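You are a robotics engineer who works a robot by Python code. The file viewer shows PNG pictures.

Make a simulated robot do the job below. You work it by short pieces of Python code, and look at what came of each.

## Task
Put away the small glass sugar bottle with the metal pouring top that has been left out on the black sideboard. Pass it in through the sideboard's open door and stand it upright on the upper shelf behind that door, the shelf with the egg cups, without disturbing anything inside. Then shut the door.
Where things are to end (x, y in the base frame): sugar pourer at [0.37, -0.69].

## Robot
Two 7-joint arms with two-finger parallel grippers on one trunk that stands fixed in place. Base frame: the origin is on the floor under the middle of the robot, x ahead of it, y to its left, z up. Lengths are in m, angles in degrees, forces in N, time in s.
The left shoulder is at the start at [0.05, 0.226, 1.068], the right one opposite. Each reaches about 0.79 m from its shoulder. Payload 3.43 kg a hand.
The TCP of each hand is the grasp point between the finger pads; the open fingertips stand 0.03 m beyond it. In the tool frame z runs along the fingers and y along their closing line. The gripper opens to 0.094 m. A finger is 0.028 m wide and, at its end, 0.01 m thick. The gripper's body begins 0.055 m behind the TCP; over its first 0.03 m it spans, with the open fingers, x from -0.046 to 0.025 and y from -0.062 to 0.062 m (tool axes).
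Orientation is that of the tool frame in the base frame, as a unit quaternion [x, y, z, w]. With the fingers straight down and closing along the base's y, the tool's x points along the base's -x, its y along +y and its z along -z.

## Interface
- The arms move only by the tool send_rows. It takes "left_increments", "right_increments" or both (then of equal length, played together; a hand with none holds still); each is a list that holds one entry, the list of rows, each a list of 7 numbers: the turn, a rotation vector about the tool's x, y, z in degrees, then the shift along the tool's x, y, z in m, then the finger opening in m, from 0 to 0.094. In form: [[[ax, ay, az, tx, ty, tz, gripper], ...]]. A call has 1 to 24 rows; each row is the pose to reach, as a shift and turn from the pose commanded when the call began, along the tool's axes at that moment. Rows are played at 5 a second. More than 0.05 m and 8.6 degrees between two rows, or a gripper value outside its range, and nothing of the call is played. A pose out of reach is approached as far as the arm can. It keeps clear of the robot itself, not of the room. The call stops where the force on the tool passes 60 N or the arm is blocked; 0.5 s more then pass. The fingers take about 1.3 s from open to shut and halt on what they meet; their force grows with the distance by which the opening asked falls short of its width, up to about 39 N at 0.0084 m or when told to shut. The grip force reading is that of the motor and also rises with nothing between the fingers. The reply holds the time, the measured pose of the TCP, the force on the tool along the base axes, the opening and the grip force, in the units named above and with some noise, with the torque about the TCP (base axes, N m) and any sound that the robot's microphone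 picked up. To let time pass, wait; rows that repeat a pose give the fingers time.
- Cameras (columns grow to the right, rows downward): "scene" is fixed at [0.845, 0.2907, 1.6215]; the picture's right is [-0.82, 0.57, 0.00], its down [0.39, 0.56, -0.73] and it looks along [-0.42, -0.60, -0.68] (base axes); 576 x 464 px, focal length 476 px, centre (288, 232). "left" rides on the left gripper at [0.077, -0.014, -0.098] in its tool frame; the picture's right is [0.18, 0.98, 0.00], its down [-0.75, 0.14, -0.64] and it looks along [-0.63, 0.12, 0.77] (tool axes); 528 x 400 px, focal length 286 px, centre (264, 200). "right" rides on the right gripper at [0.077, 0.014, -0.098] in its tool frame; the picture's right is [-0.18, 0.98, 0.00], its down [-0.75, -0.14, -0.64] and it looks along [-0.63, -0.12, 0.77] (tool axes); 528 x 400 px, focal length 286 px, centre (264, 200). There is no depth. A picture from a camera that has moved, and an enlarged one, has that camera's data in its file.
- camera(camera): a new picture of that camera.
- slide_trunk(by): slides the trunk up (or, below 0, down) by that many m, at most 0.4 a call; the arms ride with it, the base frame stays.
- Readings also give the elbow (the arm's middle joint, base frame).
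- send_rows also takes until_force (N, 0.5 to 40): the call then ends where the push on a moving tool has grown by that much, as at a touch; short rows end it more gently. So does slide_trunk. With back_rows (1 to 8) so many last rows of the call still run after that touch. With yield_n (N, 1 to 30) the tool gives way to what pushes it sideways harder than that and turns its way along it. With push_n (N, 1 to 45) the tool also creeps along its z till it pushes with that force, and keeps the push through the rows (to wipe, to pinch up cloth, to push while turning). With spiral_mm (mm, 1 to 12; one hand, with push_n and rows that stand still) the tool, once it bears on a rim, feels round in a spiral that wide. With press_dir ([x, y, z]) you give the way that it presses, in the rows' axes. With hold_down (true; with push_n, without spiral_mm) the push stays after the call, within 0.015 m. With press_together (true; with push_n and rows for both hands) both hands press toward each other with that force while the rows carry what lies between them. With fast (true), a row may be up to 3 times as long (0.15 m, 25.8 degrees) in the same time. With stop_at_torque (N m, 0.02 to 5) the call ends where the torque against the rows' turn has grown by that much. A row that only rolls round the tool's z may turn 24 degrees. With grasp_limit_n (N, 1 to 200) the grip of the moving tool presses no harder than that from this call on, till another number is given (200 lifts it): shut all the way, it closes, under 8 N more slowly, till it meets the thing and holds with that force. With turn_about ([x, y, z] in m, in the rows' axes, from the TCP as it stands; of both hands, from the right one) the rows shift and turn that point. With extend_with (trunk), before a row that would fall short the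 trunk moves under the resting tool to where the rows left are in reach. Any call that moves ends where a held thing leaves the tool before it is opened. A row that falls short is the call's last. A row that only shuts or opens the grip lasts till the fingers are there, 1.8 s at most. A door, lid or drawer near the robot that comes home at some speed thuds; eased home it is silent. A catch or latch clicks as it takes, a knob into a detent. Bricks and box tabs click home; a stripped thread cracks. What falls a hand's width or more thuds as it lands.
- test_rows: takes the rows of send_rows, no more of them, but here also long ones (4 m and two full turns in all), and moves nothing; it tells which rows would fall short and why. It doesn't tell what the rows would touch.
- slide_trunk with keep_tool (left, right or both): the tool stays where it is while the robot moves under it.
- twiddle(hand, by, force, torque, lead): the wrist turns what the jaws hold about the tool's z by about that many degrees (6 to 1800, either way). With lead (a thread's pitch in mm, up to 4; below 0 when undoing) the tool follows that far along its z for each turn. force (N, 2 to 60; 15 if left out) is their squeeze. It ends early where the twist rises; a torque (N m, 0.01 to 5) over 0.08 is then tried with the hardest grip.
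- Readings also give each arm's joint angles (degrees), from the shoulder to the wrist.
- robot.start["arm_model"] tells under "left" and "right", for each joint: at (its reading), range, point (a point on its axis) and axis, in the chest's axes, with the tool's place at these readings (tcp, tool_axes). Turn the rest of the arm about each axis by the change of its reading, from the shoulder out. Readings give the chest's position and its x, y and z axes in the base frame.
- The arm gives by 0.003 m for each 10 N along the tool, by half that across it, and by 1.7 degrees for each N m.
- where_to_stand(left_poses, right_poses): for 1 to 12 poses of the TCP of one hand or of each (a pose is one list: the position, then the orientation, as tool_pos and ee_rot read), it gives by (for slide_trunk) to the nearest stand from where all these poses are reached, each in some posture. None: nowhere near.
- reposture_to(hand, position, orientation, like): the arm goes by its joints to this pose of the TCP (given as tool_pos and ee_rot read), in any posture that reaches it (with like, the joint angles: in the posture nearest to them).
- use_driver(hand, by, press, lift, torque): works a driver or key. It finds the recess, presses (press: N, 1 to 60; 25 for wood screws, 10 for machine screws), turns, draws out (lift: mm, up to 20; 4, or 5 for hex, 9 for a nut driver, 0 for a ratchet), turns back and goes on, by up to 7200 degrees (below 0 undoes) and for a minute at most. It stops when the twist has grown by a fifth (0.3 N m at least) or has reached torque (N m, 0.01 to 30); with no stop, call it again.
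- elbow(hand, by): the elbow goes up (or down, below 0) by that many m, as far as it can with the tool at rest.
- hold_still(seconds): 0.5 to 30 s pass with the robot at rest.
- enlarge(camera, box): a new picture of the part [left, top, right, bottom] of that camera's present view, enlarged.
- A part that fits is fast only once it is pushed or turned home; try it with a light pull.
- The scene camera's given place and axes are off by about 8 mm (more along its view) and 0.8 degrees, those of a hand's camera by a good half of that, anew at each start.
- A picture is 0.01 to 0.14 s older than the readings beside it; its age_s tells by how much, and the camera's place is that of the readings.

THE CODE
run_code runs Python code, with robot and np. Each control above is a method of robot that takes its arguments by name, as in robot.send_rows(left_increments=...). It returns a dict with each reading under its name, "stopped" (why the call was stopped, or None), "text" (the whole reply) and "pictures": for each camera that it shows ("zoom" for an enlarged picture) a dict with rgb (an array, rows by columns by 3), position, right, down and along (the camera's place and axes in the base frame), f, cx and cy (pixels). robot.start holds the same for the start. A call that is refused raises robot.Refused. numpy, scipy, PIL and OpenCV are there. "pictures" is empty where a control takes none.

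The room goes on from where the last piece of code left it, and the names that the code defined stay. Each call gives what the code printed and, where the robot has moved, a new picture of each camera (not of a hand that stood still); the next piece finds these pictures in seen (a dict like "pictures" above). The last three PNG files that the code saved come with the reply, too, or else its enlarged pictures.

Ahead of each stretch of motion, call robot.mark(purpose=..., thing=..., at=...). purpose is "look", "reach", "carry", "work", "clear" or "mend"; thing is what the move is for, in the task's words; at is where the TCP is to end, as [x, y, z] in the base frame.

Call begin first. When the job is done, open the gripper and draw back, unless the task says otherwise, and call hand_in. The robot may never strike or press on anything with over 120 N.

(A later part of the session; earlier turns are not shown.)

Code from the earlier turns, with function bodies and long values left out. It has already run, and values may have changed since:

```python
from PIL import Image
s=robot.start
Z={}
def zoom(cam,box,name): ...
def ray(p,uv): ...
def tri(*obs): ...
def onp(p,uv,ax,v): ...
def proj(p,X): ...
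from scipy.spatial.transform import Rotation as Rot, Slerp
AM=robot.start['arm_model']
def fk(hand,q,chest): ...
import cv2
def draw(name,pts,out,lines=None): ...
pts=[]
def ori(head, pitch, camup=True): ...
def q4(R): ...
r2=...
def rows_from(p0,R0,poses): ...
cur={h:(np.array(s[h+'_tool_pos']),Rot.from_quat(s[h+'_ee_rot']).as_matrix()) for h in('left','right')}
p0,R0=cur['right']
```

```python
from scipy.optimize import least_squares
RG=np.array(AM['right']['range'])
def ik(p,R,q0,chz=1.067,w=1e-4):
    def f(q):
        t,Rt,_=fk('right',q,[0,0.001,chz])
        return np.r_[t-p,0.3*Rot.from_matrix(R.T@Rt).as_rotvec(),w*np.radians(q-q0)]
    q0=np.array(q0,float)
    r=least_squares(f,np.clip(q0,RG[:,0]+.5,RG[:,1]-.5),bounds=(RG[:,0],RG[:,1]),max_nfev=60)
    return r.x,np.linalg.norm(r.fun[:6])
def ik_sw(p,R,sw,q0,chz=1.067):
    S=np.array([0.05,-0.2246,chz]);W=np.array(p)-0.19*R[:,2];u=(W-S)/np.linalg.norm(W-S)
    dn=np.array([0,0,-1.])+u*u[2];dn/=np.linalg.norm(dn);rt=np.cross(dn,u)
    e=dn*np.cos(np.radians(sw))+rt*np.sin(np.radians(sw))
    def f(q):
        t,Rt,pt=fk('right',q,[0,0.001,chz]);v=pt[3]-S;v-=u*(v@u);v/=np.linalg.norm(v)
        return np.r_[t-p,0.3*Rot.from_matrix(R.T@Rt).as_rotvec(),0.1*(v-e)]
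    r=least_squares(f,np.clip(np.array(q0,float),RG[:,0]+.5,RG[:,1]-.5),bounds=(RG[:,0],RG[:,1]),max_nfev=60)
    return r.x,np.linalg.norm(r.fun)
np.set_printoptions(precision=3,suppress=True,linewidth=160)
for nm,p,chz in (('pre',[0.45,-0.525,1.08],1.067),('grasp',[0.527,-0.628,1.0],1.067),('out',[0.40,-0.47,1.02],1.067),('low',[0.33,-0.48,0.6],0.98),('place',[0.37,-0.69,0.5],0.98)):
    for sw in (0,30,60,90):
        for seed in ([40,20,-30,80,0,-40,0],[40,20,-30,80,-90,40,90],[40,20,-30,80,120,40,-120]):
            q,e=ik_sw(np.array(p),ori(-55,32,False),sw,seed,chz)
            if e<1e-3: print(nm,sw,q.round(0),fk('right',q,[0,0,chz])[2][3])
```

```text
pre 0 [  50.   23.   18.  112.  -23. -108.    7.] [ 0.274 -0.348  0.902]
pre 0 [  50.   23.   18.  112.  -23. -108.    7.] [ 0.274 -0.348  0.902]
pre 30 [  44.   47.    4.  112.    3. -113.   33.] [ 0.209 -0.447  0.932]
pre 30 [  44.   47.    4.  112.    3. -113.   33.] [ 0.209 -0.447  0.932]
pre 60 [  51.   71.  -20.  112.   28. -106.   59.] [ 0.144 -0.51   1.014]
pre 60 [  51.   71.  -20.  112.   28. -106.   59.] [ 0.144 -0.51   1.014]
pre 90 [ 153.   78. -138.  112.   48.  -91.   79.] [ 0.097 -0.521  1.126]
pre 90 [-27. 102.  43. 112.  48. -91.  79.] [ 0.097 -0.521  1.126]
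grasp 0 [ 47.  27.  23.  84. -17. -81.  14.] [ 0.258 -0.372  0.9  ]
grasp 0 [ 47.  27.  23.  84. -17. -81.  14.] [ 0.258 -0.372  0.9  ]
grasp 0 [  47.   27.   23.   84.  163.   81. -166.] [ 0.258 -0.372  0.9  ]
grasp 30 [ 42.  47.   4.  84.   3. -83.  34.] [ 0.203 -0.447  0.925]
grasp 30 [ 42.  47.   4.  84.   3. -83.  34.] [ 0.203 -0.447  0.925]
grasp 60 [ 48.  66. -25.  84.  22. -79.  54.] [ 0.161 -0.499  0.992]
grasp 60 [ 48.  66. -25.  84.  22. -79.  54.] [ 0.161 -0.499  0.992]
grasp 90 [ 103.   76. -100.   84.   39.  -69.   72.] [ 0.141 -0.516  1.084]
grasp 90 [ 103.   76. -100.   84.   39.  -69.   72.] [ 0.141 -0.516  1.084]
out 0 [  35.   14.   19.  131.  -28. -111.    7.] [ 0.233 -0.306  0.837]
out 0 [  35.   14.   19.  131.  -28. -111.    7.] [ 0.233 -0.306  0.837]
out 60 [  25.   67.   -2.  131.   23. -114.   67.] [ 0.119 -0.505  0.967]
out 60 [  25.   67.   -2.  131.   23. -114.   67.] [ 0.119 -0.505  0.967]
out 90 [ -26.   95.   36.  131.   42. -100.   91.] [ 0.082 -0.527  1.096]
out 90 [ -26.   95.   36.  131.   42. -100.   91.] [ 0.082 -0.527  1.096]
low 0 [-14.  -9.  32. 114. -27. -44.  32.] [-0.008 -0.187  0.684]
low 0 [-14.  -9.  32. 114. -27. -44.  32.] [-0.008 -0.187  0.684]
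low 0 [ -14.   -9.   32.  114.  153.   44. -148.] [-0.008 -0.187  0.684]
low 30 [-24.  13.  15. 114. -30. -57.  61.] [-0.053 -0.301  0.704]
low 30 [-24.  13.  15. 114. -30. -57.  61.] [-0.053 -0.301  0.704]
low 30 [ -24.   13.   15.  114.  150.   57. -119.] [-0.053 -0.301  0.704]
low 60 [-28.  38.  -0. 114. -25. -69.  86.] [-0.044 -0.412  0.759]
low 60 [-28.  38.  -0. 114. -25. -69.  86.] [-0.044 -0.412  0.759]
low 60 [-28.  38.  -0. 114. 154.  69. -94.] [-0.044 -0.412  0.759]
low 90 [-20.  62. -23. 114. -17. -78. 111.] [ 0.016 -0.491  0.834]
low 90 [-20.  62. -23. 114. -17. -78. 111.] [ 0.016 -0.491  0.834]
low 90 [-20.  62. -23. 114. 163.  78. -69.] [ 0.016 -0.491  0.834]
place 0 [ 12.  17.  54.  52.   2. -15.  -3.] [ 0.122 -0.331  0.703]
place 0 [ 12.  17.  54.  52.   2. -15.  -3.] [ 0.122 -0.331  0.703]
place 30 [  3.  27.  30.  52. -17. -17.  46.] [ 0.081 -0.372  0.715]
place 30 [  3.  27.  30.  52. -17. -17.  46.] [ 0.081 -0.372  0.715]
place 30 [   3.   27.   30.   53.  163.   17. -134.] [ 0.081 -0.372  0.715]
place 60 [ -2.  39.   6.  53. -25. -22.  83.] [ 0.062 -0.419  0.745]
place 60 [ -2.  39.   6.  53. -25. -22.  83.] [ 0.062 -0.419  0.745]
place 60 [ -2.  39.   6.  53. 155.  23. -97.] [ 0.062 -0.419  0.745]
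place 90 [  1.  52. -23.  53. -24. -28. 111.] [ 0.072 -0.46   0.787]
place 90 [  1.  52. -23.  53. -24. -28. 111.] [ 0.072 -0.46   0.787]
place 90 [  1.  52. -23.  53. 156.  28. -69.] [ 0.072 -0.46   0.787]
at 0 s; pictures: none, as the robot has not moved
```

```python
qs=np.array(s['right_joint angles'])
B=np.array([0.527,-0.628,0.94])
for pitch,back,up in ((30,0.13,0.0),(22,0.14,0.01)):
    Rg=ori(-55,pitch,False)
    pre=B+[0,0,0.08+up]-back*Rg[:,2]
    q1,e=ik_sw(pre,Rg,25,[40,20,-30,80,0,-40,0])
    print('pre',pre,q1,e)
    for t in np.linspace(0,1,13):
        p,R,pt=fk('right',qs+(q1-qs)*t,[0,0,1.067])
        print(round(t,2),'tcp',p,'z',R[:,2],'wrist',pt[5],'elb',pt[3],'d_spout',round(np.linalg.norm(p+0.03*R[:,2]-B-[0,0,.13]),3))
# hutch shelf
print('post base',onp('S',(101,156),2,0.95))
for y in (-0.72,-0.75,-0.78): print(onp('S',(39,56),1,y),onp('S',(240,12),1,y))
```

```text
pre [ 0.462 -0.536  1.085] [  45.543   42.678    5.558  108.745   -2.702 -108.992   28.586] 4.219334231990907e-08
0.0 tcp [ 0.253 -0.323  1.243] z [ 0.001 -0.    -1.   ] wrist [ 0.253 -0.323  1.433] elb [ 0.016 -0.427  1.293] d_spout 0.435
0.08 tcp [ 0.299 -0.307  1.245] z [ 0.275  0.305 -0.912] wrist [ 0.246 -0.365  1.418] elb [ 0.014 -0.457  1.262] d_spout 0.423
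0.17 tcp [ 0.338 -0.297  1.271] z [ 0.498  0.558 -0.664] wrist [ 0.243 -0.403  1.398] elb [ 0.015 -0.482  1.228] d_spout 0.429
0.25 tcp [ 0.367 -0.302  1.315] z [ 0.646  0.698 -0.308] wrist [ 0.244 -0.434  1.373] elb [ 0.021 -0.502  1.192] d_spout 0.443
0.33 tcp [ 0.385 -0.327  1.362] z [0.717 0.692 0.086] wrist [ 0.249 -0.459  1.346] elb [ 0.032 -0.517  1.154] d_spout 0.452
0.42 tcp [ 0.394 -0.374  1.4  ] z [0.722 0.537 0.437] wrist [ 0.257 -0.476  1.317] elb [ 0.046 -0.526  1.117] d_spout 0.45
0.5 tcp [ 0.399 -0.436  1.417] z [0.687 0.263 0.678] wrist [ 0.269 -0.486  1.288] elb [ 0.065 -0.529  1.08 ] d_spout 0.432
0.58 tcp [ 0.405 -0.503  1.407] z [ 0.639 -0.073  0.766] wrist [ 0.283 -0.489  1.261] elb [ 0.086 -0.527  1.045] d_spout 0.394
0.67 tcp [ 0.414 -0.561  1.368] z [ 0.601 -0.402  0.691] wrist [ 0.3   -0.484  1.236] elb [ 0.111 -0.519  1.013] d_spout 0.337
0.75 tcp [ 0.428 -0.598  1.306] z [ 0.581 -0.661  0.475] wrist [ 0.318 -0.473  1.215] elb [ 0.138 -0.505  0.984] d_spout 0.263
0.83 tcp [ 0.445 -0.607  1.23 ] z [ 0.571 -0.804  0.166] wrist [ 0.336 -0.455  1.199] elb [ 0.166 -0.486  0.96 ] d_spout 0.178
0.92 tcp [ 0.458 -0.586  1.153] z [ 0.551 -0.815 -0.178] wrist [ 0.353 -0.431  1.187] elb [ 0.195 -0.462  0.94 ] d_spout 0.095
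1.0 tcp [ 0.462 -0.537  1.085] z [ 0.497 -0.709 -0.5  ] wrist [ 0.368 -0.402  1.18 ] elb [ 0.222 -0.433  0.926] d_spout 0.086
pre [ 0.453 -0.522  1.082] [  38.727   39.807    7.859  116.448   -9.33  -104.345   28.401] 1.2041676796910711e-14
0.0 tcp [ 0.253 -0.323  1.243] z [ 0.001 -0.    -1.   ] wrist [ 0.253 -0.323  1.433] elb [ 0.016 -0.427  1.293] d_spout 0.435
0.08 tcp [ 0.299 -0.308  1.239] z [ 0.259  0.294 -0.92 ] wrist [ 0.25  -0.363  1.414] elb [ 0.016 -0.457  1.262] d_spout 0.421
0.17 tcp [ 0.339 -0.295  1.258] z [ 0.471  0.544 -0.694] wrist [ 0.249 -0.398  1.39 ] elb [ 0.019 -0.483  1.227] d_spout 0.425
0.25 tcp [ 0.37  -0.294  1.293] z [ 0.618  0.697 -0.363] wrist [ 0.252 -0.427  1.362] elb [ 0.026 -0.503  1.19 ] d_spout 0.436
0.33 tcp [ 0.39  -0.312  1.335] z [0.697 0.717 0.012] wrist [ 0.258 -0.448  1.333] elb [ 0.037 -0.518  1.151] d_spout 0.445
0.42 tcp [ 0.403 -0.349  1.371] z [0.717 0.596 0.362] wrist [ 0.267 -0.462  1.302] elb [ 0.051 -0.527  1.111] d_spout 0.442
0.5 tcp [ 0.41  -0.402  1.39 ] z [0.697 0.355 0.623] wrist [ 0.277 -0.469  1.272] elb [ 0.068 -0.529  1.073] d_spout 0.425
0.58 tcp [ 0.415 -0.461  1.386] z [0.659 0.041 0.751] wrist [ 0.29  -0.469  1.243] elb [ 0.089 -0.526  1.035] d_spout 0.389
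0.67 tcp [ 0.422 -0.516  1.355] z [ 0.624 -0.288  0.726] wrist [ 0.303 -0.462  1.217] elb [ 0.111 -0.516  1.   ] d_spout 0.335
0.75 tcp [ 0.431 -0.556  1.301] z [ 0.601 -0.57   0.56 ] wrist [ 0.317 -0.448  1.194] elb [ 0.135 -0.501  0.968] d_spout 0.265
0.83 tcp [ 0.442 -0.573  1.23 ] z [ 0.589 -0.756  0.286] wrist [ 0.33  -0.429  1.176] elb [ 0.161 -0.48   0.94 ] d_spout 0.185
0.92 tcp [ 0.451 -0.561  1.154] z [ 0.572 -0.819 -0.043] wrist [ 0.342 -0.406  1.162] elb [ 0.186 -0.453  0.917] d_spout 0.11
1.0 tcp [ 0.453 -0.523  1.082] z [ 0.532 -0.76  -0.375] wrist [ 0.352 -0.378  1.154] elb [ 0.21  -0.422  0.899] d_spout 0.101
post base [ 0.661 -0.799  0.95 ]
[ 0.728 -0.72   1.247] [ 0.282 -0.72   1.245]
[ 0.724 -0.75   1.236] [ 0.266 -0.75   1.234]
[ 0.721 -0.78   1.225] [ 0.249 -0.78   1.222]
at 0 s; pictures: none, as the robot has not moved
```

```python
def dbox(p,lo,hi): return np.linalg.norm(np.maximum(0,np.maximum(np.array(lo)-p,p-np.array(hi))))
TOP=([-0.45,-1,0.915],[0.79,-0.553,0.942]); HUT=([-0.4,-1,1.2],[0.73,-0.73,1.25]); LH=([0.33,-0.15,1.2],[0.46,0,1.48])
def tips(p,R): return [p+R@np.array([x,y,z]) for x,z in((0,.03),(0,-.06)) for y in(-.06,.06)]+[p+R@np.array([.1,.014,-.098])]
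for head,pitch,back,up in ((-55,30,.13,0),(-70,30,.13,0),(-70,30,.14,.02),(-80,30,.14,.02),(-70,25,.13,.06),(-70,15,.11,.13),(-60,15,.11,.13)):
  for sw in (10,0,-15):
    Rg=ori(head,pitch,False)
    pre=B+[0,0,0.08+up]-back*Rg[:,2]
    q1,e=ik_sw(pre,Rg,sw,[40,20,-30,80,0,-40,0])
    de=dh=dl=ds=9;dev=0
    for t in np.linspace(0,1,41):
        p,R,pt=fk('right',qs+(q1-qs)*t,[0,0,1.067])
        de=min(de,dbox(pt[3],*TOP));T=tips(p,R)
        dh=min(dh,*[dbox(x,*HUT) for x in T]);dl=min(dl,*[dbox(x,*LH) for x in T]);ds=min(ds,*[dbox(x,B-[.03,.03,0],B+[.03,.03,.13]) for x in T])
        u=(pre-p0)/np.linalg.norm(pre-p0);v=p-p0;dev=max(dev,np.linalg.norm(v-u*np.clip(v@u,0,np.linalg.norm(pre-p0))))
    print(head,pitch,back,up,sw,pre,q1.round(0),'e%.3f elbow %.3f hutch %.3f left %.3f bottle %.3f dev %.3f'%(e,de,dh,dl,ds,dev))
```

```text
-55 30 0.13 0 10 [ 0.462 -0.536  1.085] [  48.   31.   13.  109.  -15. -107.   16.] e0.000 elbow 0.062 hutch 0.064 left 0.094 bottle 0.047 dev 0.262
-55 30 0.13 0 0 [ 0.462 -0.536  1.085] [  50.   23.   18.  109.  -23. -104.    8.] e0.000 elbow 0.062 hutch 0.059 left 0.096 bottle 0.043 dev 0.268
-55 30 0.13 0 -15 [ 0.462 -0.536  1.085] [ 55.  12.  26. 109. -34. -98.  -3.] e0.000 elbow 0.063 hutch 0.050 left 0.100 bottle 0.036 dev 0.277
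-70 30 0.13 0 10 [ 0.488 -0.522  1.085] [  55.   25.    5.   98.  -34. -107.   25.] e0.000 elbow 0.065 hutch 0.059 left 0.108 bottle 0.038 dev 0.270
-70 30 0.13 0 0 [ 0.488 -0.522  1.085] [  56.   17.   11.   98.  -42. -103.   19.] e0.000 elbow 0.064 hutch 0.050 left 0.110 bottle 0.036 dev 0.273
-70 30 0.13 0 -15 [ 0.488 -0.522  1.085] [ 59.   7.  21.  98. -53. -94.  11.] e0.000 elbow 0.064 hutch 0.036 left 0.112 bottle 0.032 dev 0.280
-70 30 0.14 0.02 10 [ 0.486 -0.514  1.11 ] [  59.   24.    3.   97.  -35. -110.   23.] e0.000 elbow 0.068 hutch 0.060 left 0.108 bottle 0.059 dev 0.271
-70 30 0.14 0.02 0 [ 0.486 -0.514  1.11 ] [  60.   17.   10.   97.  -44. -105.   17.] e0.000 elbow 0.067 hutch 0.052 left 0.110 bottle 0.057 dev 0.274
-70 30 0.14 0.02 -15 [ 0.486 -0.514  1.11 ] [ 63.   6.  19.  97. -55. -97.   9.] e0.000 elbow 0.066 hutch 0.039 left 0.113 bottle 0.054 dev 0.280
-80 30 0.14 0.02 10 [ 0.506 -0.509  1.11 ] [  64.   21.   -0.   86.  -45. -110.   32.] e0.000 elbow 0.071 hutch 0.029 left 0.114 bottle 0.050 dev 0.284
-80 30 0.14 0.02 0 [ 0.506 -0.509  1.11 ] [  64.   14.    7.   86.  -54. -105.   27.] e0.000 elbow 0.069 hutch 0.022 left 0.116 bottle 0.049 dev 0.288
-80 30 0.14 0.02 -15 [ 0.506 -0.509  1.11 ] [ 66.   5.  18.  86. -65. -96.  21.] e0.000 elbow 0.068 hutch 0.010 left 0.118 bottle 0.047 dev 0.296
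-70 25 0.13 0.06 10 [ 0.487 -0.517  1.135] [  61.   24.    3.   97.  -38. -107.   22.] e0.000 elbow 0.069 hutch 0.067 left 0.110 bottle 0.082 dev 0.258
-70 25 0.13 0.06 0 [ 0.487 -0.517  1.135] [  62.   17.    9.   97.  -46. -101.   16.] e0.000 elbow 0.068 hutch 0.059 left 0.111 bottle 0.080 dev 0.261
-70 25 0.13 0.06 -15 [ 0.487 -0.517  1.135] [ 64.   6.  19.  97. -57. -93.   9.] e0.000 elbow 0.067 hutch 0.048 left 0.114 bottle 0.078 dev 0.267
-70 15 0.11 0.13 10 [ 0.491 -0.528  1.178] [ 63.  25.   2.  96. -42. -98.  20.] e0.000 elbow 0.071 hutch 0.082 left 0.112 bottle 0.116 dev 0.230
-70 15 0.11 0.13 0 [ 0.491 -0.528  1.178] [ 64.  17.   8.  96. -49. -92.  15.] e0.000 elbow 0.070 hutch 0.076 left 0.113 bottle 0.116 dev 0.233
-70 15 0.11 0.13 -15 [ 0.491 -0.528  1.178] [ 66.   7.  18.  96. -58. -83.   8.] e0.000 elbow 0.068 hutch 0.066 left 0.116 bottle 0.116 dev 0.240
-60 15 0.11 0.13 10 [ 0.474 -0.536  1.178] [ 59.  29.   6. 104. -27. -98.  14.] e0.000 elbow 0.070 hutch 0.090 left 0.103 bottle 0.118 dev 0.232
-60 15 0.11 0.13 0 [ 0.474 -0.536  1.178] [ 60.  22.  12. 104. -34. -94.   8.] e0.000 elbow 0.069 hutch 0.087 left 0.105 bottle 0.118 dev 0.236
-60 15 0.11 0.13 -15 [ 0.474 -0.536  1.178] [ 64.  11.  20. 104. -43. -87.  -2.] e0.000 elbow 0.067 hutch 0.079 left 0.108 bottle 0.118 dev 0.244
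at 0 s; pictures: none, as the robot has not moved
```

```python
def evalpath(qa,qb,chz):
    pa=fk('right',qa,[0,0,chz])[0];pb=fk('right',qb,[0,0,chz])[0];L=np.linalg.norm(pb-pa);u=(pb-pa)/L
    de=dh=dl=ds=9;dev=0;ymin=0;dev2=0
    for t in np.linspace(0,1,41):
        p,R,pt=fk('right',qa+(qb-qa)*t,[0,0,chz])
        de=min(de,dbox(pt[3],*TOP));T=tips(p,R)
        dh=min(dh,*[dbox(x,*HUT) for x in T]);dl=min(dl,*[dbox(x-[0,0,chz-1.067],*LH) for x in T]);ds=min(ds,*[dbox(x,B-[.03,.03,0],B+[.03,.03,.13]) for x in T])
        v=p-pa;dev=max(dev,np.linalg.norm(v-u*np.clip(v@u,0,L)));dev2=max(dev2,np.linalg.norm(v-u*L*t))
    return 'elbow %.3f hutch %.3f left %.3f bottle %.3f dev %.3f dev2 %.3f'%(de,dh,dl,ds,dev,dev2)
for dz in (0.08,0.12,0.16):
 for head,pitch,back,up in ((-50,28,.13,0.01),(-60,28,.13,0.01),(-55,20,.13,.04),(-55,10,.12,.09),(-55,0,.12,.13)):
  for sw in (30,10):
    Rg=ori(head,pitch,False)
    pre=B+[0,0,0.08+up]-back*Rg[:,2]
    q1,e=ik_sw(pre,Rg,sw,[40,20,-30,80,0,-40,0],1.067+dz)
    print(dz,head,pitch,back,up,sw,pre,q1.round(0),'e%.3f'%e,evalpath(qs,q1,1.067+dz))
```

```text
0.08 -50 28 0.13 0.01 30 [ 0.453 -0.54   1.091] [ 24.  43.  15. 116.   2. -97.  33.] e0.000 elbow 0.094 hutch 0.093 left 0.081 bottle 0.070 dev 0.231 dev2 0.258
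0.08 -50 28 0.13 0.01 10 [ 0.453 -0.54   1.091] [ 30.  27.  22. 116. -10. -96.  16.] e0.000 elbow 0.097 hutch 0.077 left 0.086 bottle 0.064 dev 0.240 dev2 0.269
0.08 -60 28 0.13 0.01 30 [ 0.47  -0.529  1.091] [  32.   40.    5.  111.  -10. -103.   39.] e0.000 elbow 0.101 hutch 0.091 left 0.094 bottle 0.067 dev 0.240 dev2 0.254
0.08 -60 28 0.13 0.01 10 [ 0.47  -0.529  1.091] [ 36.  24.  15. 111. -24. -98.  23.] e0.000 elbow 0.101 hutch 0.082 left 0.098 bottle 0.061 dev 0.244 dev2 0.261
0.08 -55 20 0.13 0.04 30 [ 0.457 -0.528  1.104] [ 25.  40.  10. 118. -10. -95.  36.] e0.000 elbow 0.094 hutch 0.113 left 0.089 bottle 0.078 dev 0.216 dev2 0.235
0.08 -55 20 0.13 0.04 10 [ 0.457 -0.528  1.104] [ 30.  24.  18. 118. -21. -90.  20.] e0.000 elbow 0.096 hutch 0.103 left 0.093 bottle 0.078 dev 0.219 dev2 0.241
0.08 -55 10 0.12 0.09 30 [ 0.459 -0.531  1.131] [ 24.  39.  10. 119. -17. -87.  37.] e0.000 elbow 0.094 hutch 0.124 left 0.092 bottle 0.090 dev 0.198 dev2 0.214
0.08 -55 10 0.12 0.09 10 [ 0.459 -0.531  1.131] [ 29.  23.  18. 119. -25. -81.  20.] e0.000 elbow 0.095 hutch 0.117 left 0.096 bottle 0.090 dev 0.198 dev2 0.217
0.08 -55 0 0.12 0.13 30 [ 0.458 -0.53   1.15 ] [ 21.  38.  11. 120. -25. -78.  39.] e0.000 elbow 0.091 hutch 0.135 left 0.096 bottle 0.107 dev 0.181 dev2 0.192
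0.08 -55 0 0.12 0.13 10 [ 0.458 -0.53   1.15 ] [ 26.  22.  19. 120. -30. -70.  22.] e0.000 elbow 0.094 hutch 0.131 left 0.099 bottle 0.107 dev 0.176 dev2 0.192
0.12 -50 28 0.13 0.01 30 [ 0.453 -0.54   1.091] [ 17.  40.  17. 116.  -0. -91.  35.] e0.000 elbow 0.113 hutch 0.095 left 0.083 bottle 0.071 dev 0.226 dev2 0.257
0.12 -50 28 0.13 0.01 10 [ 0.453 -0.54   1.091] [ 24.  24.  24. 116. -11. -90.  18.] e0.000 elbow 0.117 hutch 0.080 left 0.087 bottle 0.065 dev 0.233 dev2 0.268
0.12 -60 28 0.13 0.01 30 [ 0.47  -0.529  1.091] [ 26.  38.   6. 111. -12. -98.  42.] e0.000 elbow 0.120 hutch 0.094 left 0.095 bottle 0.068 dev 0.235 dev2 0.253
0.12 -60 28 0.13 0.01 10 [ 0.47  -0.529  1.091] [ 29.  22.  16. 111. -25. -93.  26.] e0.000 elbow 0.121 hutch 0.084 left 0.099 bottle 0.064 dev 0.239 dev2 0.261
0.12 -55 20 0.13 0.04 30 [ 0.457 -0.528  1.104] [ 18.  37.  11. 118. -13. -90.  39.] e0.000 elbow 0.114 hutch 0.116 left 0.091 bottle 0.078 dev 0.212 dev2 0.234
0.12 -55 20 0.13 0.04 10 [ 0.457 -0.528  1.104] [ 23.  21.  20. 118. -22. -84.  23.] e0.000 elbow 0.117 hutch 0.106 left 0.095 bottle 0.078 dev 0.212 dev2 0.240
0.12 -55 10 0.12 0.09 30 [ 0.459 -0.531  1.131] [ 17.  37.  12. 119. -20. -82.  40.] e0.000 elbow 0.113 hutch 0.126 left 0.095 bottle 0.090 dev 0.195 dev2 0.212
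0.12 -55 10 0.12 0.09 10 [ 0.459 -0.531  1.131] [ 22.  20.  20. 119. -27. -75.  24.] e0.000 elbow 0.116 hutch 0.119 left 0.097 bottle 0.090 dev 0.192 dev2 0.215
0.12 -55 0 0.12 0.13 30 [ 0.458 -0.53   1.15 ] [ 15.  35.  12. 119. -29. -73.  43.] e0.000 elbow 0.112 hutch 0.136 left 0.099 bottle 0.107 dev 0.179 dev2 0.191
0.12 -55 0 0.12 0.13 10 [ 0.458 -0.53   1.15 ] [ 20.  19.  20. 119. -33. -64.  27.] e0.000 elbow 0.114 hutch 0.132 left 0.101 bottle 0.107 dev 0.172 dev2 0.191
0.16 -50 28 0.13 0.01 30 [ 0.453 -0.54   1.091] [ 11.  36.  18. 116.  -3. -85.  37.] e0.000 elbow 0.135 hutch 0.096 left 0.086 bottle 0.072 dev 0.222 dev2 0.256
0.16 -50 28 0.13 0.01 10 [ 0.453 -0.54   1.091] [ 18.  21.  25. 116. -12. -83.  19.] e0.000 elbow 0.140 hutch 0.082 left 0.089 bottle 0.066 dev 0.228 dev2 0.267
0.16 -60 28 0.13 0.01 30 [ 0.47  -0.529  1.091] [ 20.  35.   7. 110. -14. -93.  45.] e0.000 elbow 0.142 hutch 0.096 left 0.097 bottle 0.068 dev 0.233 dev2 0.254
0.16 -60 28 0.13 0.01 10 [ 0.47  -0.529  1.091] [ 24.  20.  17. 110. -25. -87.  29.] e0.000 elbow 0.144 hutch 0.085 left 0.100 bottle 0.065 dev 0.236 dev2 0.261
0.16 -55 20 0.13 0.04 30 [ 0.457 -0.528  1.104] [ 12.  34.  12. 117. -16. -84.  42.] e0.000 elbow 0.136 hutch 0.117 left 0.094 bottle 0.078 dev 0.209 dev2 0.233
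0.16 -55 20 0.13 0.04 10 [ 0.457 -0.528  1.104] [ 18.  18.  21. 117. -24. -78.  26.] e0.000 elbow 0.140 hutch 0.107 left 0.097 bottle 0.078 dev 0.209 dev2 0.239
0.16 -55 10 0.12 0.09 30 [ 0.459 -0.531  1.131] [ 11.  34.  12. 118. -24. -77.  44.] e0.000 elbow 0.136 hutch 0.126 left 0.098 bottle 0.090 dev 0.193 dev2 0.211
0.16 -55 10 0.12 0.09 10 [ 0.459 -0.531  1.131] [ 17.  18.  21. 118. -29. -69.  28.] e0.000 elbow 0.139 hutch 0.120 left 0.100 bottle 0.090 dev 0.189 dev2 0.214
0.16 -55 0 0.12 0.13 30 [ 0.458 -0.53   1.15 ] [  9.  33.  12. 118. -33. -69.  48.] e0.000 elbow 0.134 hutch 0.137 left 0.103 bottle 0.107 dev 0.179 dev2 0.190
0.16 -55 0 0.12 0.13 10 [ 0.458 -0.53   1.15 ] [ 14.  16.  21. 118. -36. -59.  32.] e0.000 elbow 0.137 hutch 0.133 left 0.104 bottle 0.107 dev 0.170 dev2 0.189
at 0 s; pictures: none, as the robot has not moved
```

```python
Ri=ori(-56,4,False); pi_=np.array([0.455,-0.52,1.145])
q1,e=ik_sw(pi_,Ri,18,[20,20,10,110,-20,-70,30],1.167)
print(q1,e,evalpath(qs,q1,1.167))
last=None
def show(r):
    global last
    last=r
    print('stopped:',r['stopped'])
    for k in ('clock','right_tool_pos','right_ee_rot','right_force','right_ft_torque','right_grip_width','right_gripper_force','right_joint angles','right_elbow','chest position','trunk travel left (down, up)'):
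        print(' ',k,r.get(k))
    for k in r:
        if k not in s and k not in('text','pictures'): print('  *',k,r[k])
robot.mark(purpose='reach',thing='sugar bottle',at=[0.527,-0.628,1.02])
show(robot.slide_trunk(by=0.10))
try:
    show(robot.reposture_to(hand='right',position=list(map(float,pi_)),orientation=q4(Ri),like=list(map(float,q1))))
except robot.Refused as ex: print('refused',ex)
```

```text
[ 22.119  26.583  14.292 120.948 -29.257 -77.195  30.024] 1.0724975820016553e-12 elbow 0.104 hutch 0.139 left 0.098 bottle 0.106 dev 0.182 dev2 0.197
stopped: None
  clock 1.8
  right_tool_pos [0.2534, -0.3231, 1.3434]
  right_ee_rot [-0.001, 1.0, 0.0, 0.0]
  right_force [0.3, -0.5, -0.1]
  right_ft_torque [0.02, -0.01, -0.03]
  right_grip_width 0.094
  right_gripper_force 0.2
  right_joint angles [13.0, 136.7, 26.9, 96.1, -33.1, 115.2, -153.7]
  right_elbow [0.0132, -0.4281, 1.3927]
  chest position [0.0003, 0.0005, 1.1675]
  trunk travel left (down, up) [-0.195, 0.072]
stopped: None
  clock 7.2
  right_tool_pos [0.4538, -0.521, 1.1449]
  right_ee_rot [0.344, 0.645, -0.32, 0.602]
  right_force [0.1, -0.3, -0.2]
  right_ft_torque [0.01, 0.0, 0.01]
  right_grip_width 0.094
  right_gripper_force 0.1
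  right_joint angles [-37.5, 101.5, 30.6, 121.0, 8.6, -92.3, 101.4]
  right_elbow [0.1061, -0.5221, 1.2111]
  chest position [0.0001, 0.0005, 1.1676]
  trunk travel left (down, up) [-0.195, 0.072]
at 7 s; pictures: scene, right, left
```

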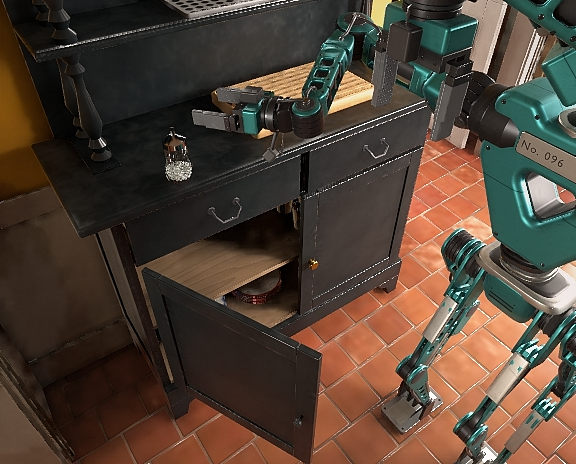

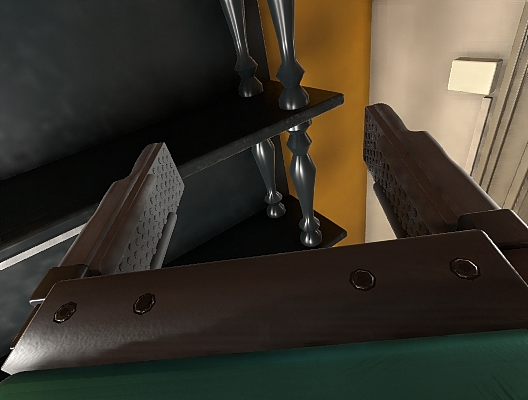

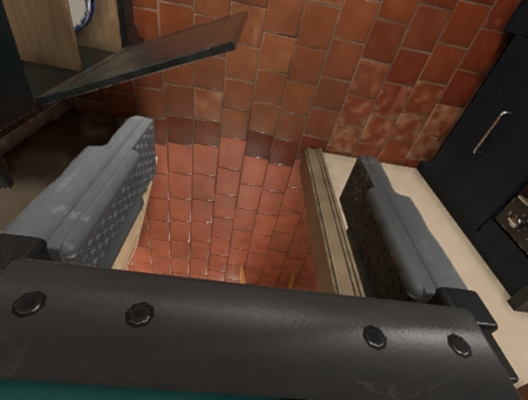

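```python
qc=np.array(last['right_joint angles'])
print(evalpath(qs,qc,1.167))
Z['R1']=seen['right'];Z['L1']=seen['left'];Z['S1']=seen['scene']
def state(r=None):
    r=r or last
    return np.array(r['right_tool_pos']),Rot.from_quat(r['right_ee_rot']).as_matrix()
pc,Rc=state()
Rg=ori(-56,30,False)
pre=B+[0,0,0.08]-0.115*Rg[:,2]
for sw in (35,20):
    q2,e=ik_sw(pre,Rg,sw,[20,20,10,110,-20,-70,30],1.167)
    print(pre,q2,e,evalpath(qc,q2,1.167))
    for t in np.linspace(0,1,11):
        p,R,pt=fk('right',qc+(q2-qc)*t,[0,0,1.167])
        print(round(t,2),'tcp',p,'z',R[:,2],'y',R[:,1],'elb',pt[3])
poses=[(pre,Rg,.094),(B+[0,0,.08],Rg,.094),([0.42,-0.47,1.04],Rg,.094),([0.38,-0.46,0.9],Rg,.094),([0.35,-0.46,0.8],Rg,.094),([0.35,-0.5,0.74],Rg,.094),([0.36,-0.6,0.74],Rg,.094),([0.37,-0.69,0.71],Rg,.094)]
print(robot.test_rows(right_increments=[rows_from(pc,Rc,poses)])['text'])
zoom('scene',[180,0,400,180],'sarm')
```

```text
elbow 0.272 hutch 0.162 left 0.007 bottle 0.106 dev 0.251 dev2 0.258
[ 0.471 -0.545  1.078] [ 24.83   44.226   7.429 109.579  -1.503 -95.984  42.474] 3.287536423398871e-13 elbow 0.099 hutch 0.101 left 0.325 bottle 0.010 dev 0.107 dev2 0.107
0.0 tcp [ 0.455 -0.52   1.144] z [ 0.557 -0.828 -0.07 ] y [0.83  0.558 0.003] elb [ 0.107 -0.521  1.213]
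0.1 tcp [ 0.437 -0.551  1.151] z [ 0.491 -0.868 -0.08 ] y [0.87  0.492 0.002] elb [ 0.086 -0.527  1.192]
0.2 tcp [ 0.42  -0.576  1.151] z [ 0.432 -0.895 -0.107] y [0.901 0.435 0.002] elb [ 0.07  -0.529  1.168]
0.3 tcp [ 0.406 -0.595  1.145] z [ 0.385 -0.911 -0.148] y [0.921 0.389 0.   ] elb [ 0.06  -0.529  1.14 ]
0.4 tcp [ 0.397 -0.608  1.135] z [ 0.351 -0.915 -0.199] y [ 0.933  0.359 -0.003] elb [ 0.057 -0.525  1.111]
0.5 tcp [ 0.394 -0.614  1.121] z [ 0.334 -0.907 -0.257] y [ 0.938  0.347 -0.007] elb [ 0.06  -0.518  1.082]
0.6 tcp [ 0.397 -0.613  1.106] z [ 0.334 -0.888 -0.316] y [ 0.935  0.355 -0.011] elb [ 0.069 -0.508  1.054]
0.7 tcp [ 0.408 -0.606  1.093] z [ 0.35  -0.859 -0.374] y [ 0.924  0.382 -0.013] elb [ 0.084 -0.495  1.029]
0.8 tcp [ 0.424 -0.593  1.082] z [ 0.382 -0.82  -0.426] y [ 0.904  0.427 -0.011] elb [ 0.105 -0.479  1.007]
0.9 tcp [ 0.446 -0.573  1.077] z [ 0.427 -0.773 -0.469] y [ 0.873  0.487 -0.007] elb [ 0.13 -0.46  0.99]
1.0 tcp [ 0.471 -0.546  1.078] z [ 0.484 -0.718 -0.5  ] y [0.829 0.559 0.   ] elb [ 0.159 -0.439  0.979]
[ 0.471 -0.545  1.078] [ 27.752  32.387  14.549 109.579 -11.073 -94.618  30.07 ] 4.86525811804177e-15 elbow 0.095 hutch 0.091 left 0.325 bottle 0.009 dev 0.122 dev2 0.122
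0.0 tcp [ 0.455 -0.52   1.144] z [ 0.557 -0.828 -0.07 ] y [0.83  0.558 0.003] elb [ 0.107 -0.521  1.213]
0.1 tcp [ 0.434 -0.554  1.155] z [ 0.488 -0.87  -0.071] y [0.873 0.488 0.006] elb [ 0.082 -0.528  1.187]
0.2 tcp [ 0.415 -0.582  1.157] z [ 0.424 -0.901 -0.092] y [0.905 0.426 0.008] elb [ 0.065 -0.53   1.157]
0.3 tcp [ 0.398 -0.603  1.152] z [ 0.372 -0.919 -0.13 ] y [0.927 0.375 0.009] elb [ 0.055 -0.527  1.123]
0.4 tcp [ 0.387 -0.618  1.14 ] z [ 0.335 -0.924 -0.182] y [0.94  0.34  0.006] elb [ 0.053 -0.52   1.088]
0.5 tcp [ 0.383 -0.625  1.125] z [ 0.316 -0.918 -0.242] y [0.946 0.325 0.002] elb [ 0.059 -0.508  1.054]
0.6 tcp [ 0.387 -0.624  1.108] z [ 0.315 -0.899 -0.305] y [ 0.943  0.332 -0.004] elb [ 0.073 -0.492  1.022]
0.7 tcp [ 0.398 -0.616  1.092] z [ 0.333 -0.869 -0.367] y [ 0.933  0.36  -0.007] elb [ 0.094 -0.473  0.994]
0.8 tcp [ 0.417 -0.6    1.081] z [ 0.369 -0.828 -0.423] y [ 0.912  0.41  -0.008] elb [ 0.121 -0.449  0.973]
0.9 tcp [ 0.442 -0.577  1.075] z [ 0.42  -0.777 -0.469] y [ 0.878  0.478 -0.005] elb [ 0.152 -0.422  0.958]
1.0 tcp [ 0.471 -0.546  1.078] z [ 0.484 -0.718 -0.5  ] y [0.829 0.559 0.   ] elb [ 0.185 -0.393  0.951]
right hand would fall short: row 5, 6, 7, 8 (row 5: joint 1, 7 at its end (1 is at the shoulder); short by 0.068 m and 0.0 degrees; another posture of the arm reaches the last pose; with extend_with the robot looks for a place from which the rows are in reach)
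sarm {'position': array([0.845, 0.291, 1.621]), 'right': array([-0.823,  0.568,  0.   ]), 'down': array([ 0.387,  0.56 , -0.732]), 'along': array([-0.416, -0.603, -0.681]), 'f': 1227.3, 'cx': 282.8, 'cy': 598.0, 'age_s': 0.037, 'rgb': (464, 576, 3)}
at 7 s; pictures: scene, sarm.png
```

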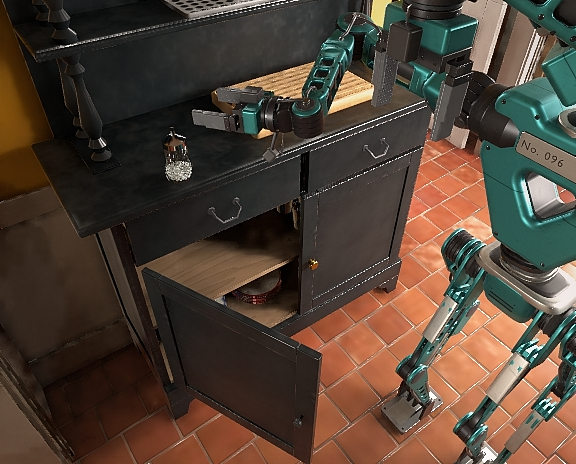

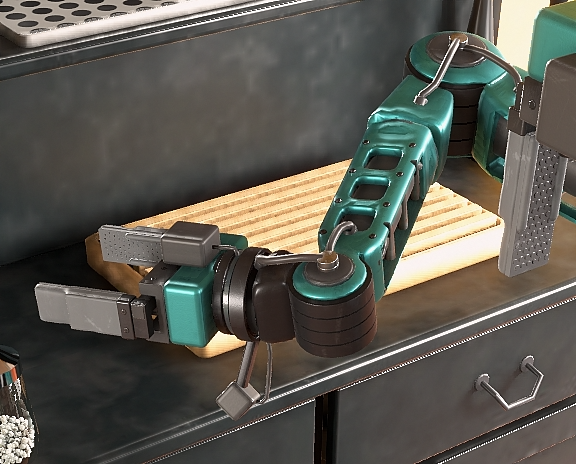

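```python
from scipy.interpolate import CubicSpline, PchipInterpolator
cmd=[pi_.copy(),Ri.copy(),0.094]
def plan(way,step=0.03,ang=6.0,n=None,start=None,ease=0.3):
    st=start or cmd
    W=[(np.array(st[0]),st[1],st[2])]+[(np.array(p,float),R,g) for p,R,g in way]
    d=[max(np.linalg.norm(b[0]-a[0])/step,np.degrees(Rot.from_matrix(a[1].T@b[1]).magnitude())/ang,1e-3) for a,b in zip(W,W[1:])]
    T=np.r_[0,np.cumsum(d)]
    P=PchipInterpolator(T,np.array([w[0] for w in W]));S=Slerp(T,Rot.from_matrix([w[1] for w in W]));G=[w[2] for w in W]
    n=n or max(2,int(np.ceil(T[-1]/(1-ease*0.75))))
    u=(np.arange(n)+.5)/n
    v=np.minimum(1,0.25+0.75*np.minimum(u,1-u)/max(ease,1e-6));tt=np.minimum(np.cumsum(v)/v.sum()*T[-1],T[-1])
    return [(P(t),S(t).as_matrix(),float(np.interp(t,T,G))) for t in tt]
def test(poses):
    if len(poses)>24: poses=[poses[i] for i in np.linspace(0,len(poses)-1,24).round().astype(int)]
    return robot.test_rows(right_increments=[rows_from(cmd[0],cmd[1],poses)])['text']
def play(poses,**kw):
    for i in range(0,len(poses),24):
        ch=poses[i:i+24]
        r=robot.send_rows(right_increments=[rows_from(cmd[0],cmd[1],ch)],**kw)
        show(r)
        if r['stopped']:
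            p,R=state(r);cmd[:]=[p,R,ch[-1][2]];return r
        cmd[:]=[np.array(ch[-1][0]),ch[-1][1],ch[-1][2]]
    p,R=state(r);print('  err',p-cmd[0],np.degrees(Rot.from_matrix(cmd[1].T@R).magnitude()).round(2))
    return r
Rg=ori(-48,30,False);hd=np.array([np.cos(np.radians(-48)),np.sin(np.radians(-48)),0])
pre=B+[0,0,0.095]-0.103*hd
ps=plan([(pre,Rg,.094)],step=0.025,ang=5);print(len(ps),test(ps))
r=play(ps)
```

```text
8 every row is in reach
stopped: None
  clock 9.1
  right_tool_pos [0.4571, -0.5519, 1.0346]
  right_ee_rot [0.35, 0.791, -0.206, 0.457]
  right_force [0.7, 0.3, -0.2]
  right_ft_torque [0.0, -0.02, 0.01]
  right_grip_width 0.094
  right_gripper_force 0.0
  right_joint angles [-35.7, 91.1, 27.8, 113.3, 26.7, -70.6, 87.4]
  right_elbow [0.0716, -0.5293, 1.1703]
  chest position [0.0002, 0.0006, 1.1676]
  trunk travel left (down, up) [-0.195, 0.072]
  * right joints allow a turn about the tool's z of [80.0, -260.0]
  err [-0.001 -0.    -0.   ] 0.4
at 9 s; pictures: scene, right
```

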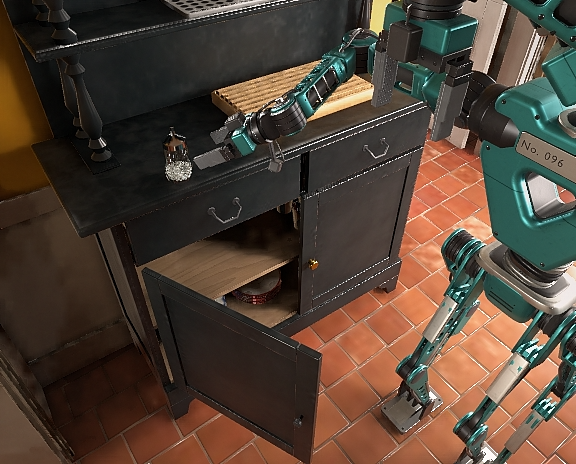

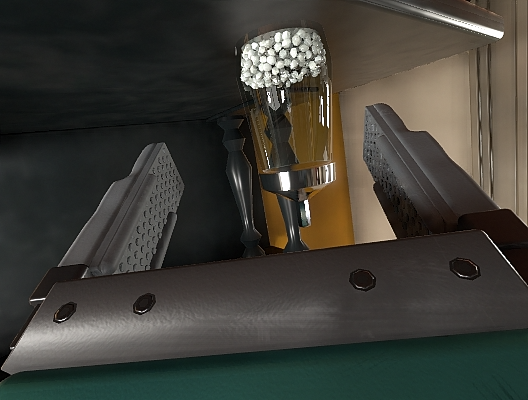

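```python
Z['R2']=seen['right'];Z['S2']=seen['scene']
zoom('right',[200,10,380,130],'rb1')
zoom('right',[210,120,380,240],'rb2')
zoom('right',[380,0,528,110],'rb3')
poses=[(B+[0,0,.08],Rg,.094),([0.42,-0.47,1.04],Rg,.094),([0.38,-0.46,0.9],Rg,.094),([0.35,-0.46,0.8],Rg,.094),([0.35,-0.5,0.74],Rg,.094),([0.36,-0.6,0.74],Rg,.094),([0.37,-0.69,0.71],Rg,.094)]
print(test(poses))
```

```text
rb1 {'position': array([ 0.386, -0.451,  1.018]), 'right': array([0.79 , 0.593, 0.157]), 'down': array([-0.225,  0.042,  0.974]), 'along': array([ 0.571, -0.804,  0.167]), 'f': 839.1, 'cx': 187.7, 'cy': 581.3, 'age_s': 0.045, 'rgb': (400, 528, 3)}
rb2 {'position': array([ 0.386, -0.451,  1.018]), 'right': array([0.79 , 0.593, 0.157]), 'down': array([-0.225,  0.042,  0.974]), 'along': array([ 0.571, -0.804,  0.167]), 'f': 888.5, 'cx': 167.7, 'cy': 262.1, 'age_s': 0.045, 'rgb': (400, 528, 3)}
rb3 {'position': array([ 0.386, -0.451,  1.018]), 'right': array([0.79 , 0.593, 0.157]), 'down': array([-0.225,  0.042,  0.974]), 'along': array([ 0.571, -0.804,  0.167]), 'f': 1020.5, 'cx': -413.8, 'cy': 713.5, 'age_s': 0.045, 'rgb': (400, 528, 3)}
right hand would fall short: row 4, 5, 6, 7 (row 4: joint 1 at its end (1 is at the shoulder); short by 0.067 m and 0.0 degrees; another posture of the arm reaches the last pose; with extend_with the robot looks for a place from which the rows are in reach)
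at 9 s; pictures: scene, rb1.png, rb2.png, rb3.png
```

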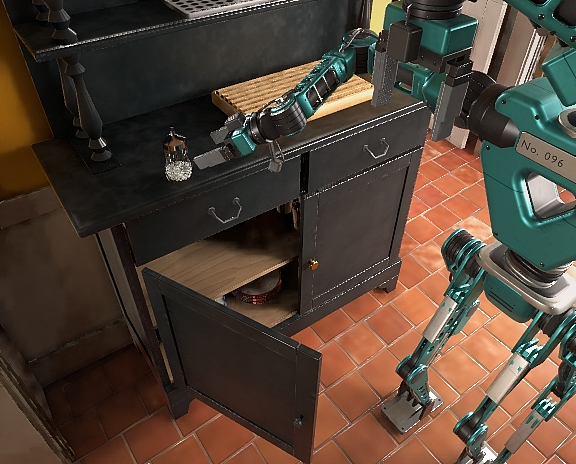

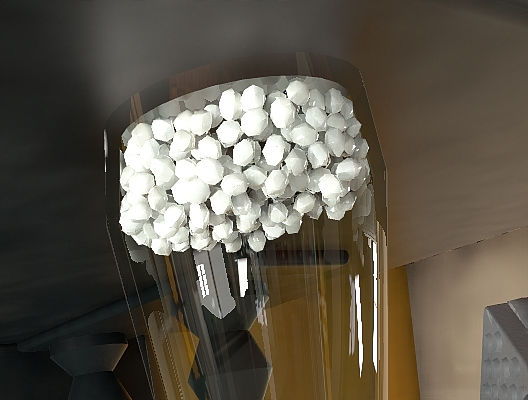

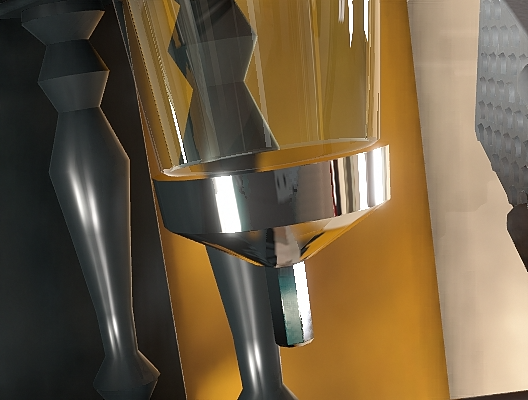

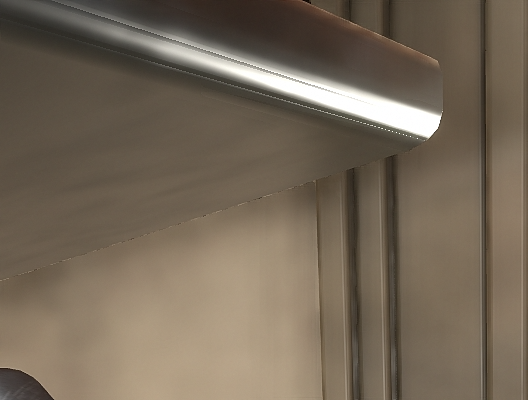

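```python
np.set_printoptions(precision=4,suppress=True,linewidth=160)
tip=tri(('z_bottle',(244,86)),('rb2',(296,344)));print('tip',tip)
ct=tri(('z_bottle',(256,153)),('rb2',(278,213)));print('captop',ct)
ax=(tip[0][:2]+ct[0][:2])/2
def onaxis(n,uv,ax):
    o,d=ray(Z[n],uv);t=((ax-o[:2])@d[:2])/(d[:2]@d[:2]);X=o+t*d
    return X,np.cross(np.r_[d[:2]/np.linalg.norm(d[:2]),0],np.r_[X[:2]-ax,0])[2]
for nm,n,uv in (('tip','rb2',(296,344)),('captopL','rb2',(164,226)),('captopR','rb2',(391,198)),('capbotL','rb2',(152,180)),('capbotR','rb2',(389,145)),('neckR','rb2',(379,140)),('neckL','rb2',(161,170)),('midL','rb2',(124,5)),('midR','rb2',(379,5)),('bellyL','rb1',(106,215)),('bellyR','rb1',(385,170)),('baseL','rb1',(106,125)),('baseR','rb1',(360,72))):
    print(nm,onaxis(n,uv,ax))
for z in (0.93,0.935,0.94,0.945):
    print(z,[np.linalg.norm(onp('rb1',uv,2,z)[:2]-ax).round(4) for uv in ((200,70),(300,52),(140,90))])
print('top corner',tri(('s1',(205,308)),('rb3',(428,139))))
# finger check in hand camera
pc,Rc=state()
draw('R2',[pc+Rc@np.array([x,y,.03]) for x in(-.014,.014) for y in(-.047,.047)],'chk.png')
```

```text
tip (array([ 0.5334, -0.61  ,  1.0804]), array([0.0012, 0.0012]))
captop (array([ 0.5336, -0.6103,  1.0472]), array([0.0013, 0.0013]))
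tip (array([ 0.534 , -0.6097,  1.0795]), np.float64(0.0007367303237621396))
captopL (array([ 0.5113, -0.626 ,  1.0449]), np.float64(-0.027202632736704542))
captopR (array([ 0.5513, -0.5889,  1.046 ]), np.float64(0.02768360964180596))
capbotL (array([ 0.5104, -0.6265,  1.0333]), np.float64(-0.02830501820374683))
capbotR (array([ 0.5518, -0.5881,  1.0335]), np.float64(0.02862067336874484))
neckR (array([ 0.5506, -0.5899,  1.0321]), np.float64(0.026502440896435053))
neckL (array([ 0.5126, -0.6253,  1.0313]), np.float64(-0.02577597579628618))
midL (array([ 0.5104, -0.6265,  0.992 ]), np.float64(-0.028252148162154538))
midR (array([ 0.5525, -0.587 ,  1.0018]), np.float64(0.02997139050165431))
bellyL (array([ 0.506 , -0.6287,  0.9622]), np.float64(-0.03313744397921226))
bellyR (array([ 0.5544, -0.5837,  0.9644]), np.float64(0.03375501905787867))
baseL (array([ 0.5091, -0.6271,  0.9421]), np.float64(-0.02965956255615257))
baseR (array([ 0.5529, -0.5864,  0.9424]), np.float64(0.03068643569610087))
0.93 [np.float64(0.01), np.float64(0.0214), np.float64(0.0248)]
0.935 [np.float64(0.0073), np.float64(0.0179), np.float64(0.0204)]
0.94 [np.float64(0.0184), np.float64(0.0229), np.float64(0.0237)]
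0.945 [np.float64(0.0309), np.float64(0.0327), np.float64(0.0325)]
top corner (array([ 0.7904, -0.553 ,  0.9429]), array([0.0013, 0.0013]))
at 9 s; pictures: chk.png
```

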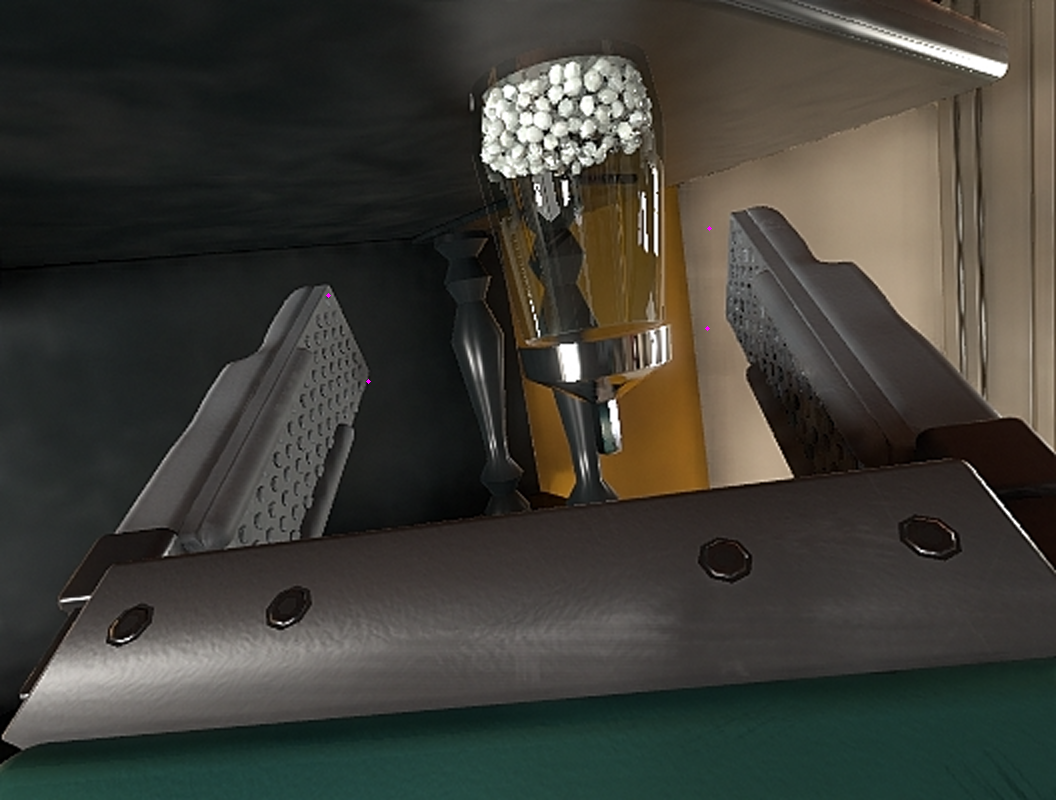

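```python
def sim(poses,q,chz,verbose=False):
    q=np.array(q,float);out=[]
    for p,R,g in poses:
        for it in range(12):
            t,Rt,pt=fk('right',q,[0,0.0005,chz])
            e=np.r_[np.array(p)-t,Rot.from_matrix(R@Rt.T).as_rotvec()]
            if np.linalg.norm(e)<1e-4:break
            J=np.zeros((6,7))
            for i in range(7):
                dq=q.copy();dq[i]+=0.01;t2,R2,_=fk('right',dq,[0,0.0005,chz])
                J[:,i]=np.r_[t2-t,Rot.from_matrix(R2@Rt.T).as_rotvec()]/np.radians(0.01)
            d=J.T@np.linalg.solve(J@J.T+1e-5*np.eye(6),e);d*=min(1,0.05/np.abs(d).max())
            q=q+np.degrees(d)
        out.append((q.copy(),pt))
        if verbose: print(np.array(p).round(3),q.round(0),'elb',pt[3].round(3),'wr',pt[5].round(3))
    return out
print(sim(ps,qc,1.1676)[-1][0])
for sw in (60,45,30,20,10):
    q,e=ik_sw(pc,Rc,sw,[20,20,10,110,-20,-70,30],1.167);el=fk('right',q,[0,0,1.167])[2][3];print(sw,q.round(0),el,dbox(el,*TOP))
B=np.array([0.532,-0.611,0.944])
robot.mark(purpose='reach',thing='sugar bottle',at=[0.532,-0.611,1.025])
r=robot.elbow(hand='right',by=-0.22);show(r);print(r['text'])
```

```text
[-37.0422  91.1495  29.1723 113.0617  26.9465 -70.5017  87.5666]
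60 [  3.  62.   9. 113.  15. -81.  59.] [ 0.0778 -0.4954  1.0286] 0.1040280813740485
45 [  8.  50.  14. 113.   8. -84.  46.] [ 0.095  -0.4613  0.9795] 0.09910512249192918
30 [ 13.  38.  19. 113.   2. -85.  33.] [ 0.1198 -0.4184  0.9418] 0.13464148238992835
20 [ 16.  30.  23. 113.  -3. -85.  25.] [ 0.1396 -0.3863  0.9244] 0.1667054807233893
10 [ 20.  23.  27. 113.  -8. -84.  16.] [ 0.1614 -0.3526  0.9137] 0.2004105855421007
stopped: None
  clock 9.6
  right_tool_pos [0.457, -0.5517, 1.0343]
  right_ee_rot [0.35, 0.791, -0.205, 0.457]
  right_force [-0.2, 0.9, 0.0]
  right_ft_torque [-0.02, -0.01, -0.01]
  right_grip_width 0.094
  right_gripper_force 0.0
  right_joint angles [-35.8, 91.1, 27.8, 113.3, 26.6, -70.6, 87.5]
  right_elbow [0.0724, -0.5317, 1.1686]
  chest position [0.0002, 0.0006, 1.1676]
  trunk travel left (down, up) [-0.195, 0.072]
  * right hand out of reach, approached as far as the arm can row 1
clock: 9.6
left_tool_pos: [0.4016, -0.0779, 1.3345]
left_ee_rot: [-0.002, 1.0, -0.001, 0.0]
left_force: [0.3, 0.6, 0.0]
left_ft_torque: [0.02, 0.01, 0.01]
left_grip_width: 0.0939
left_gripper_force: 0.0
left_joint angles: [140.5, -16.3, -106.5, 31.6, -37.3, 115.1, -126.9]
left_elbow: [0.2365, 0.1206, 1.3843]
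right_tool_pos: [0.457, -0.5517, 1.0343]
right_ee_rot: [0.35, 0.791, -0.205, 0.457]
right_force: [-0.2, 0.9, 0.0]
right_ft_torque: [-0.02, -0.01, -0.01]
right_grip_width: 0.094
right_gripper_force: 0.0
right_joint angles: [-35.8, 91.1, 27.8, 113.3, 26.6, -70.6, 87.5]
right_elbow: [0.0724, -0.5317, 1.1686]
right hand out of reach, approached as far as the arm can: row 1
trunk travel left (down, up): [-0.195, 0.072]
chest position: [0.0002, 0.0006, 1.1676]
chest axes: [[1.0, 0.0, 0.0], [0.0, 1.0, 0.0], [0.0, 0.0, 1.0]]
at 10 s; pictures: scene
```

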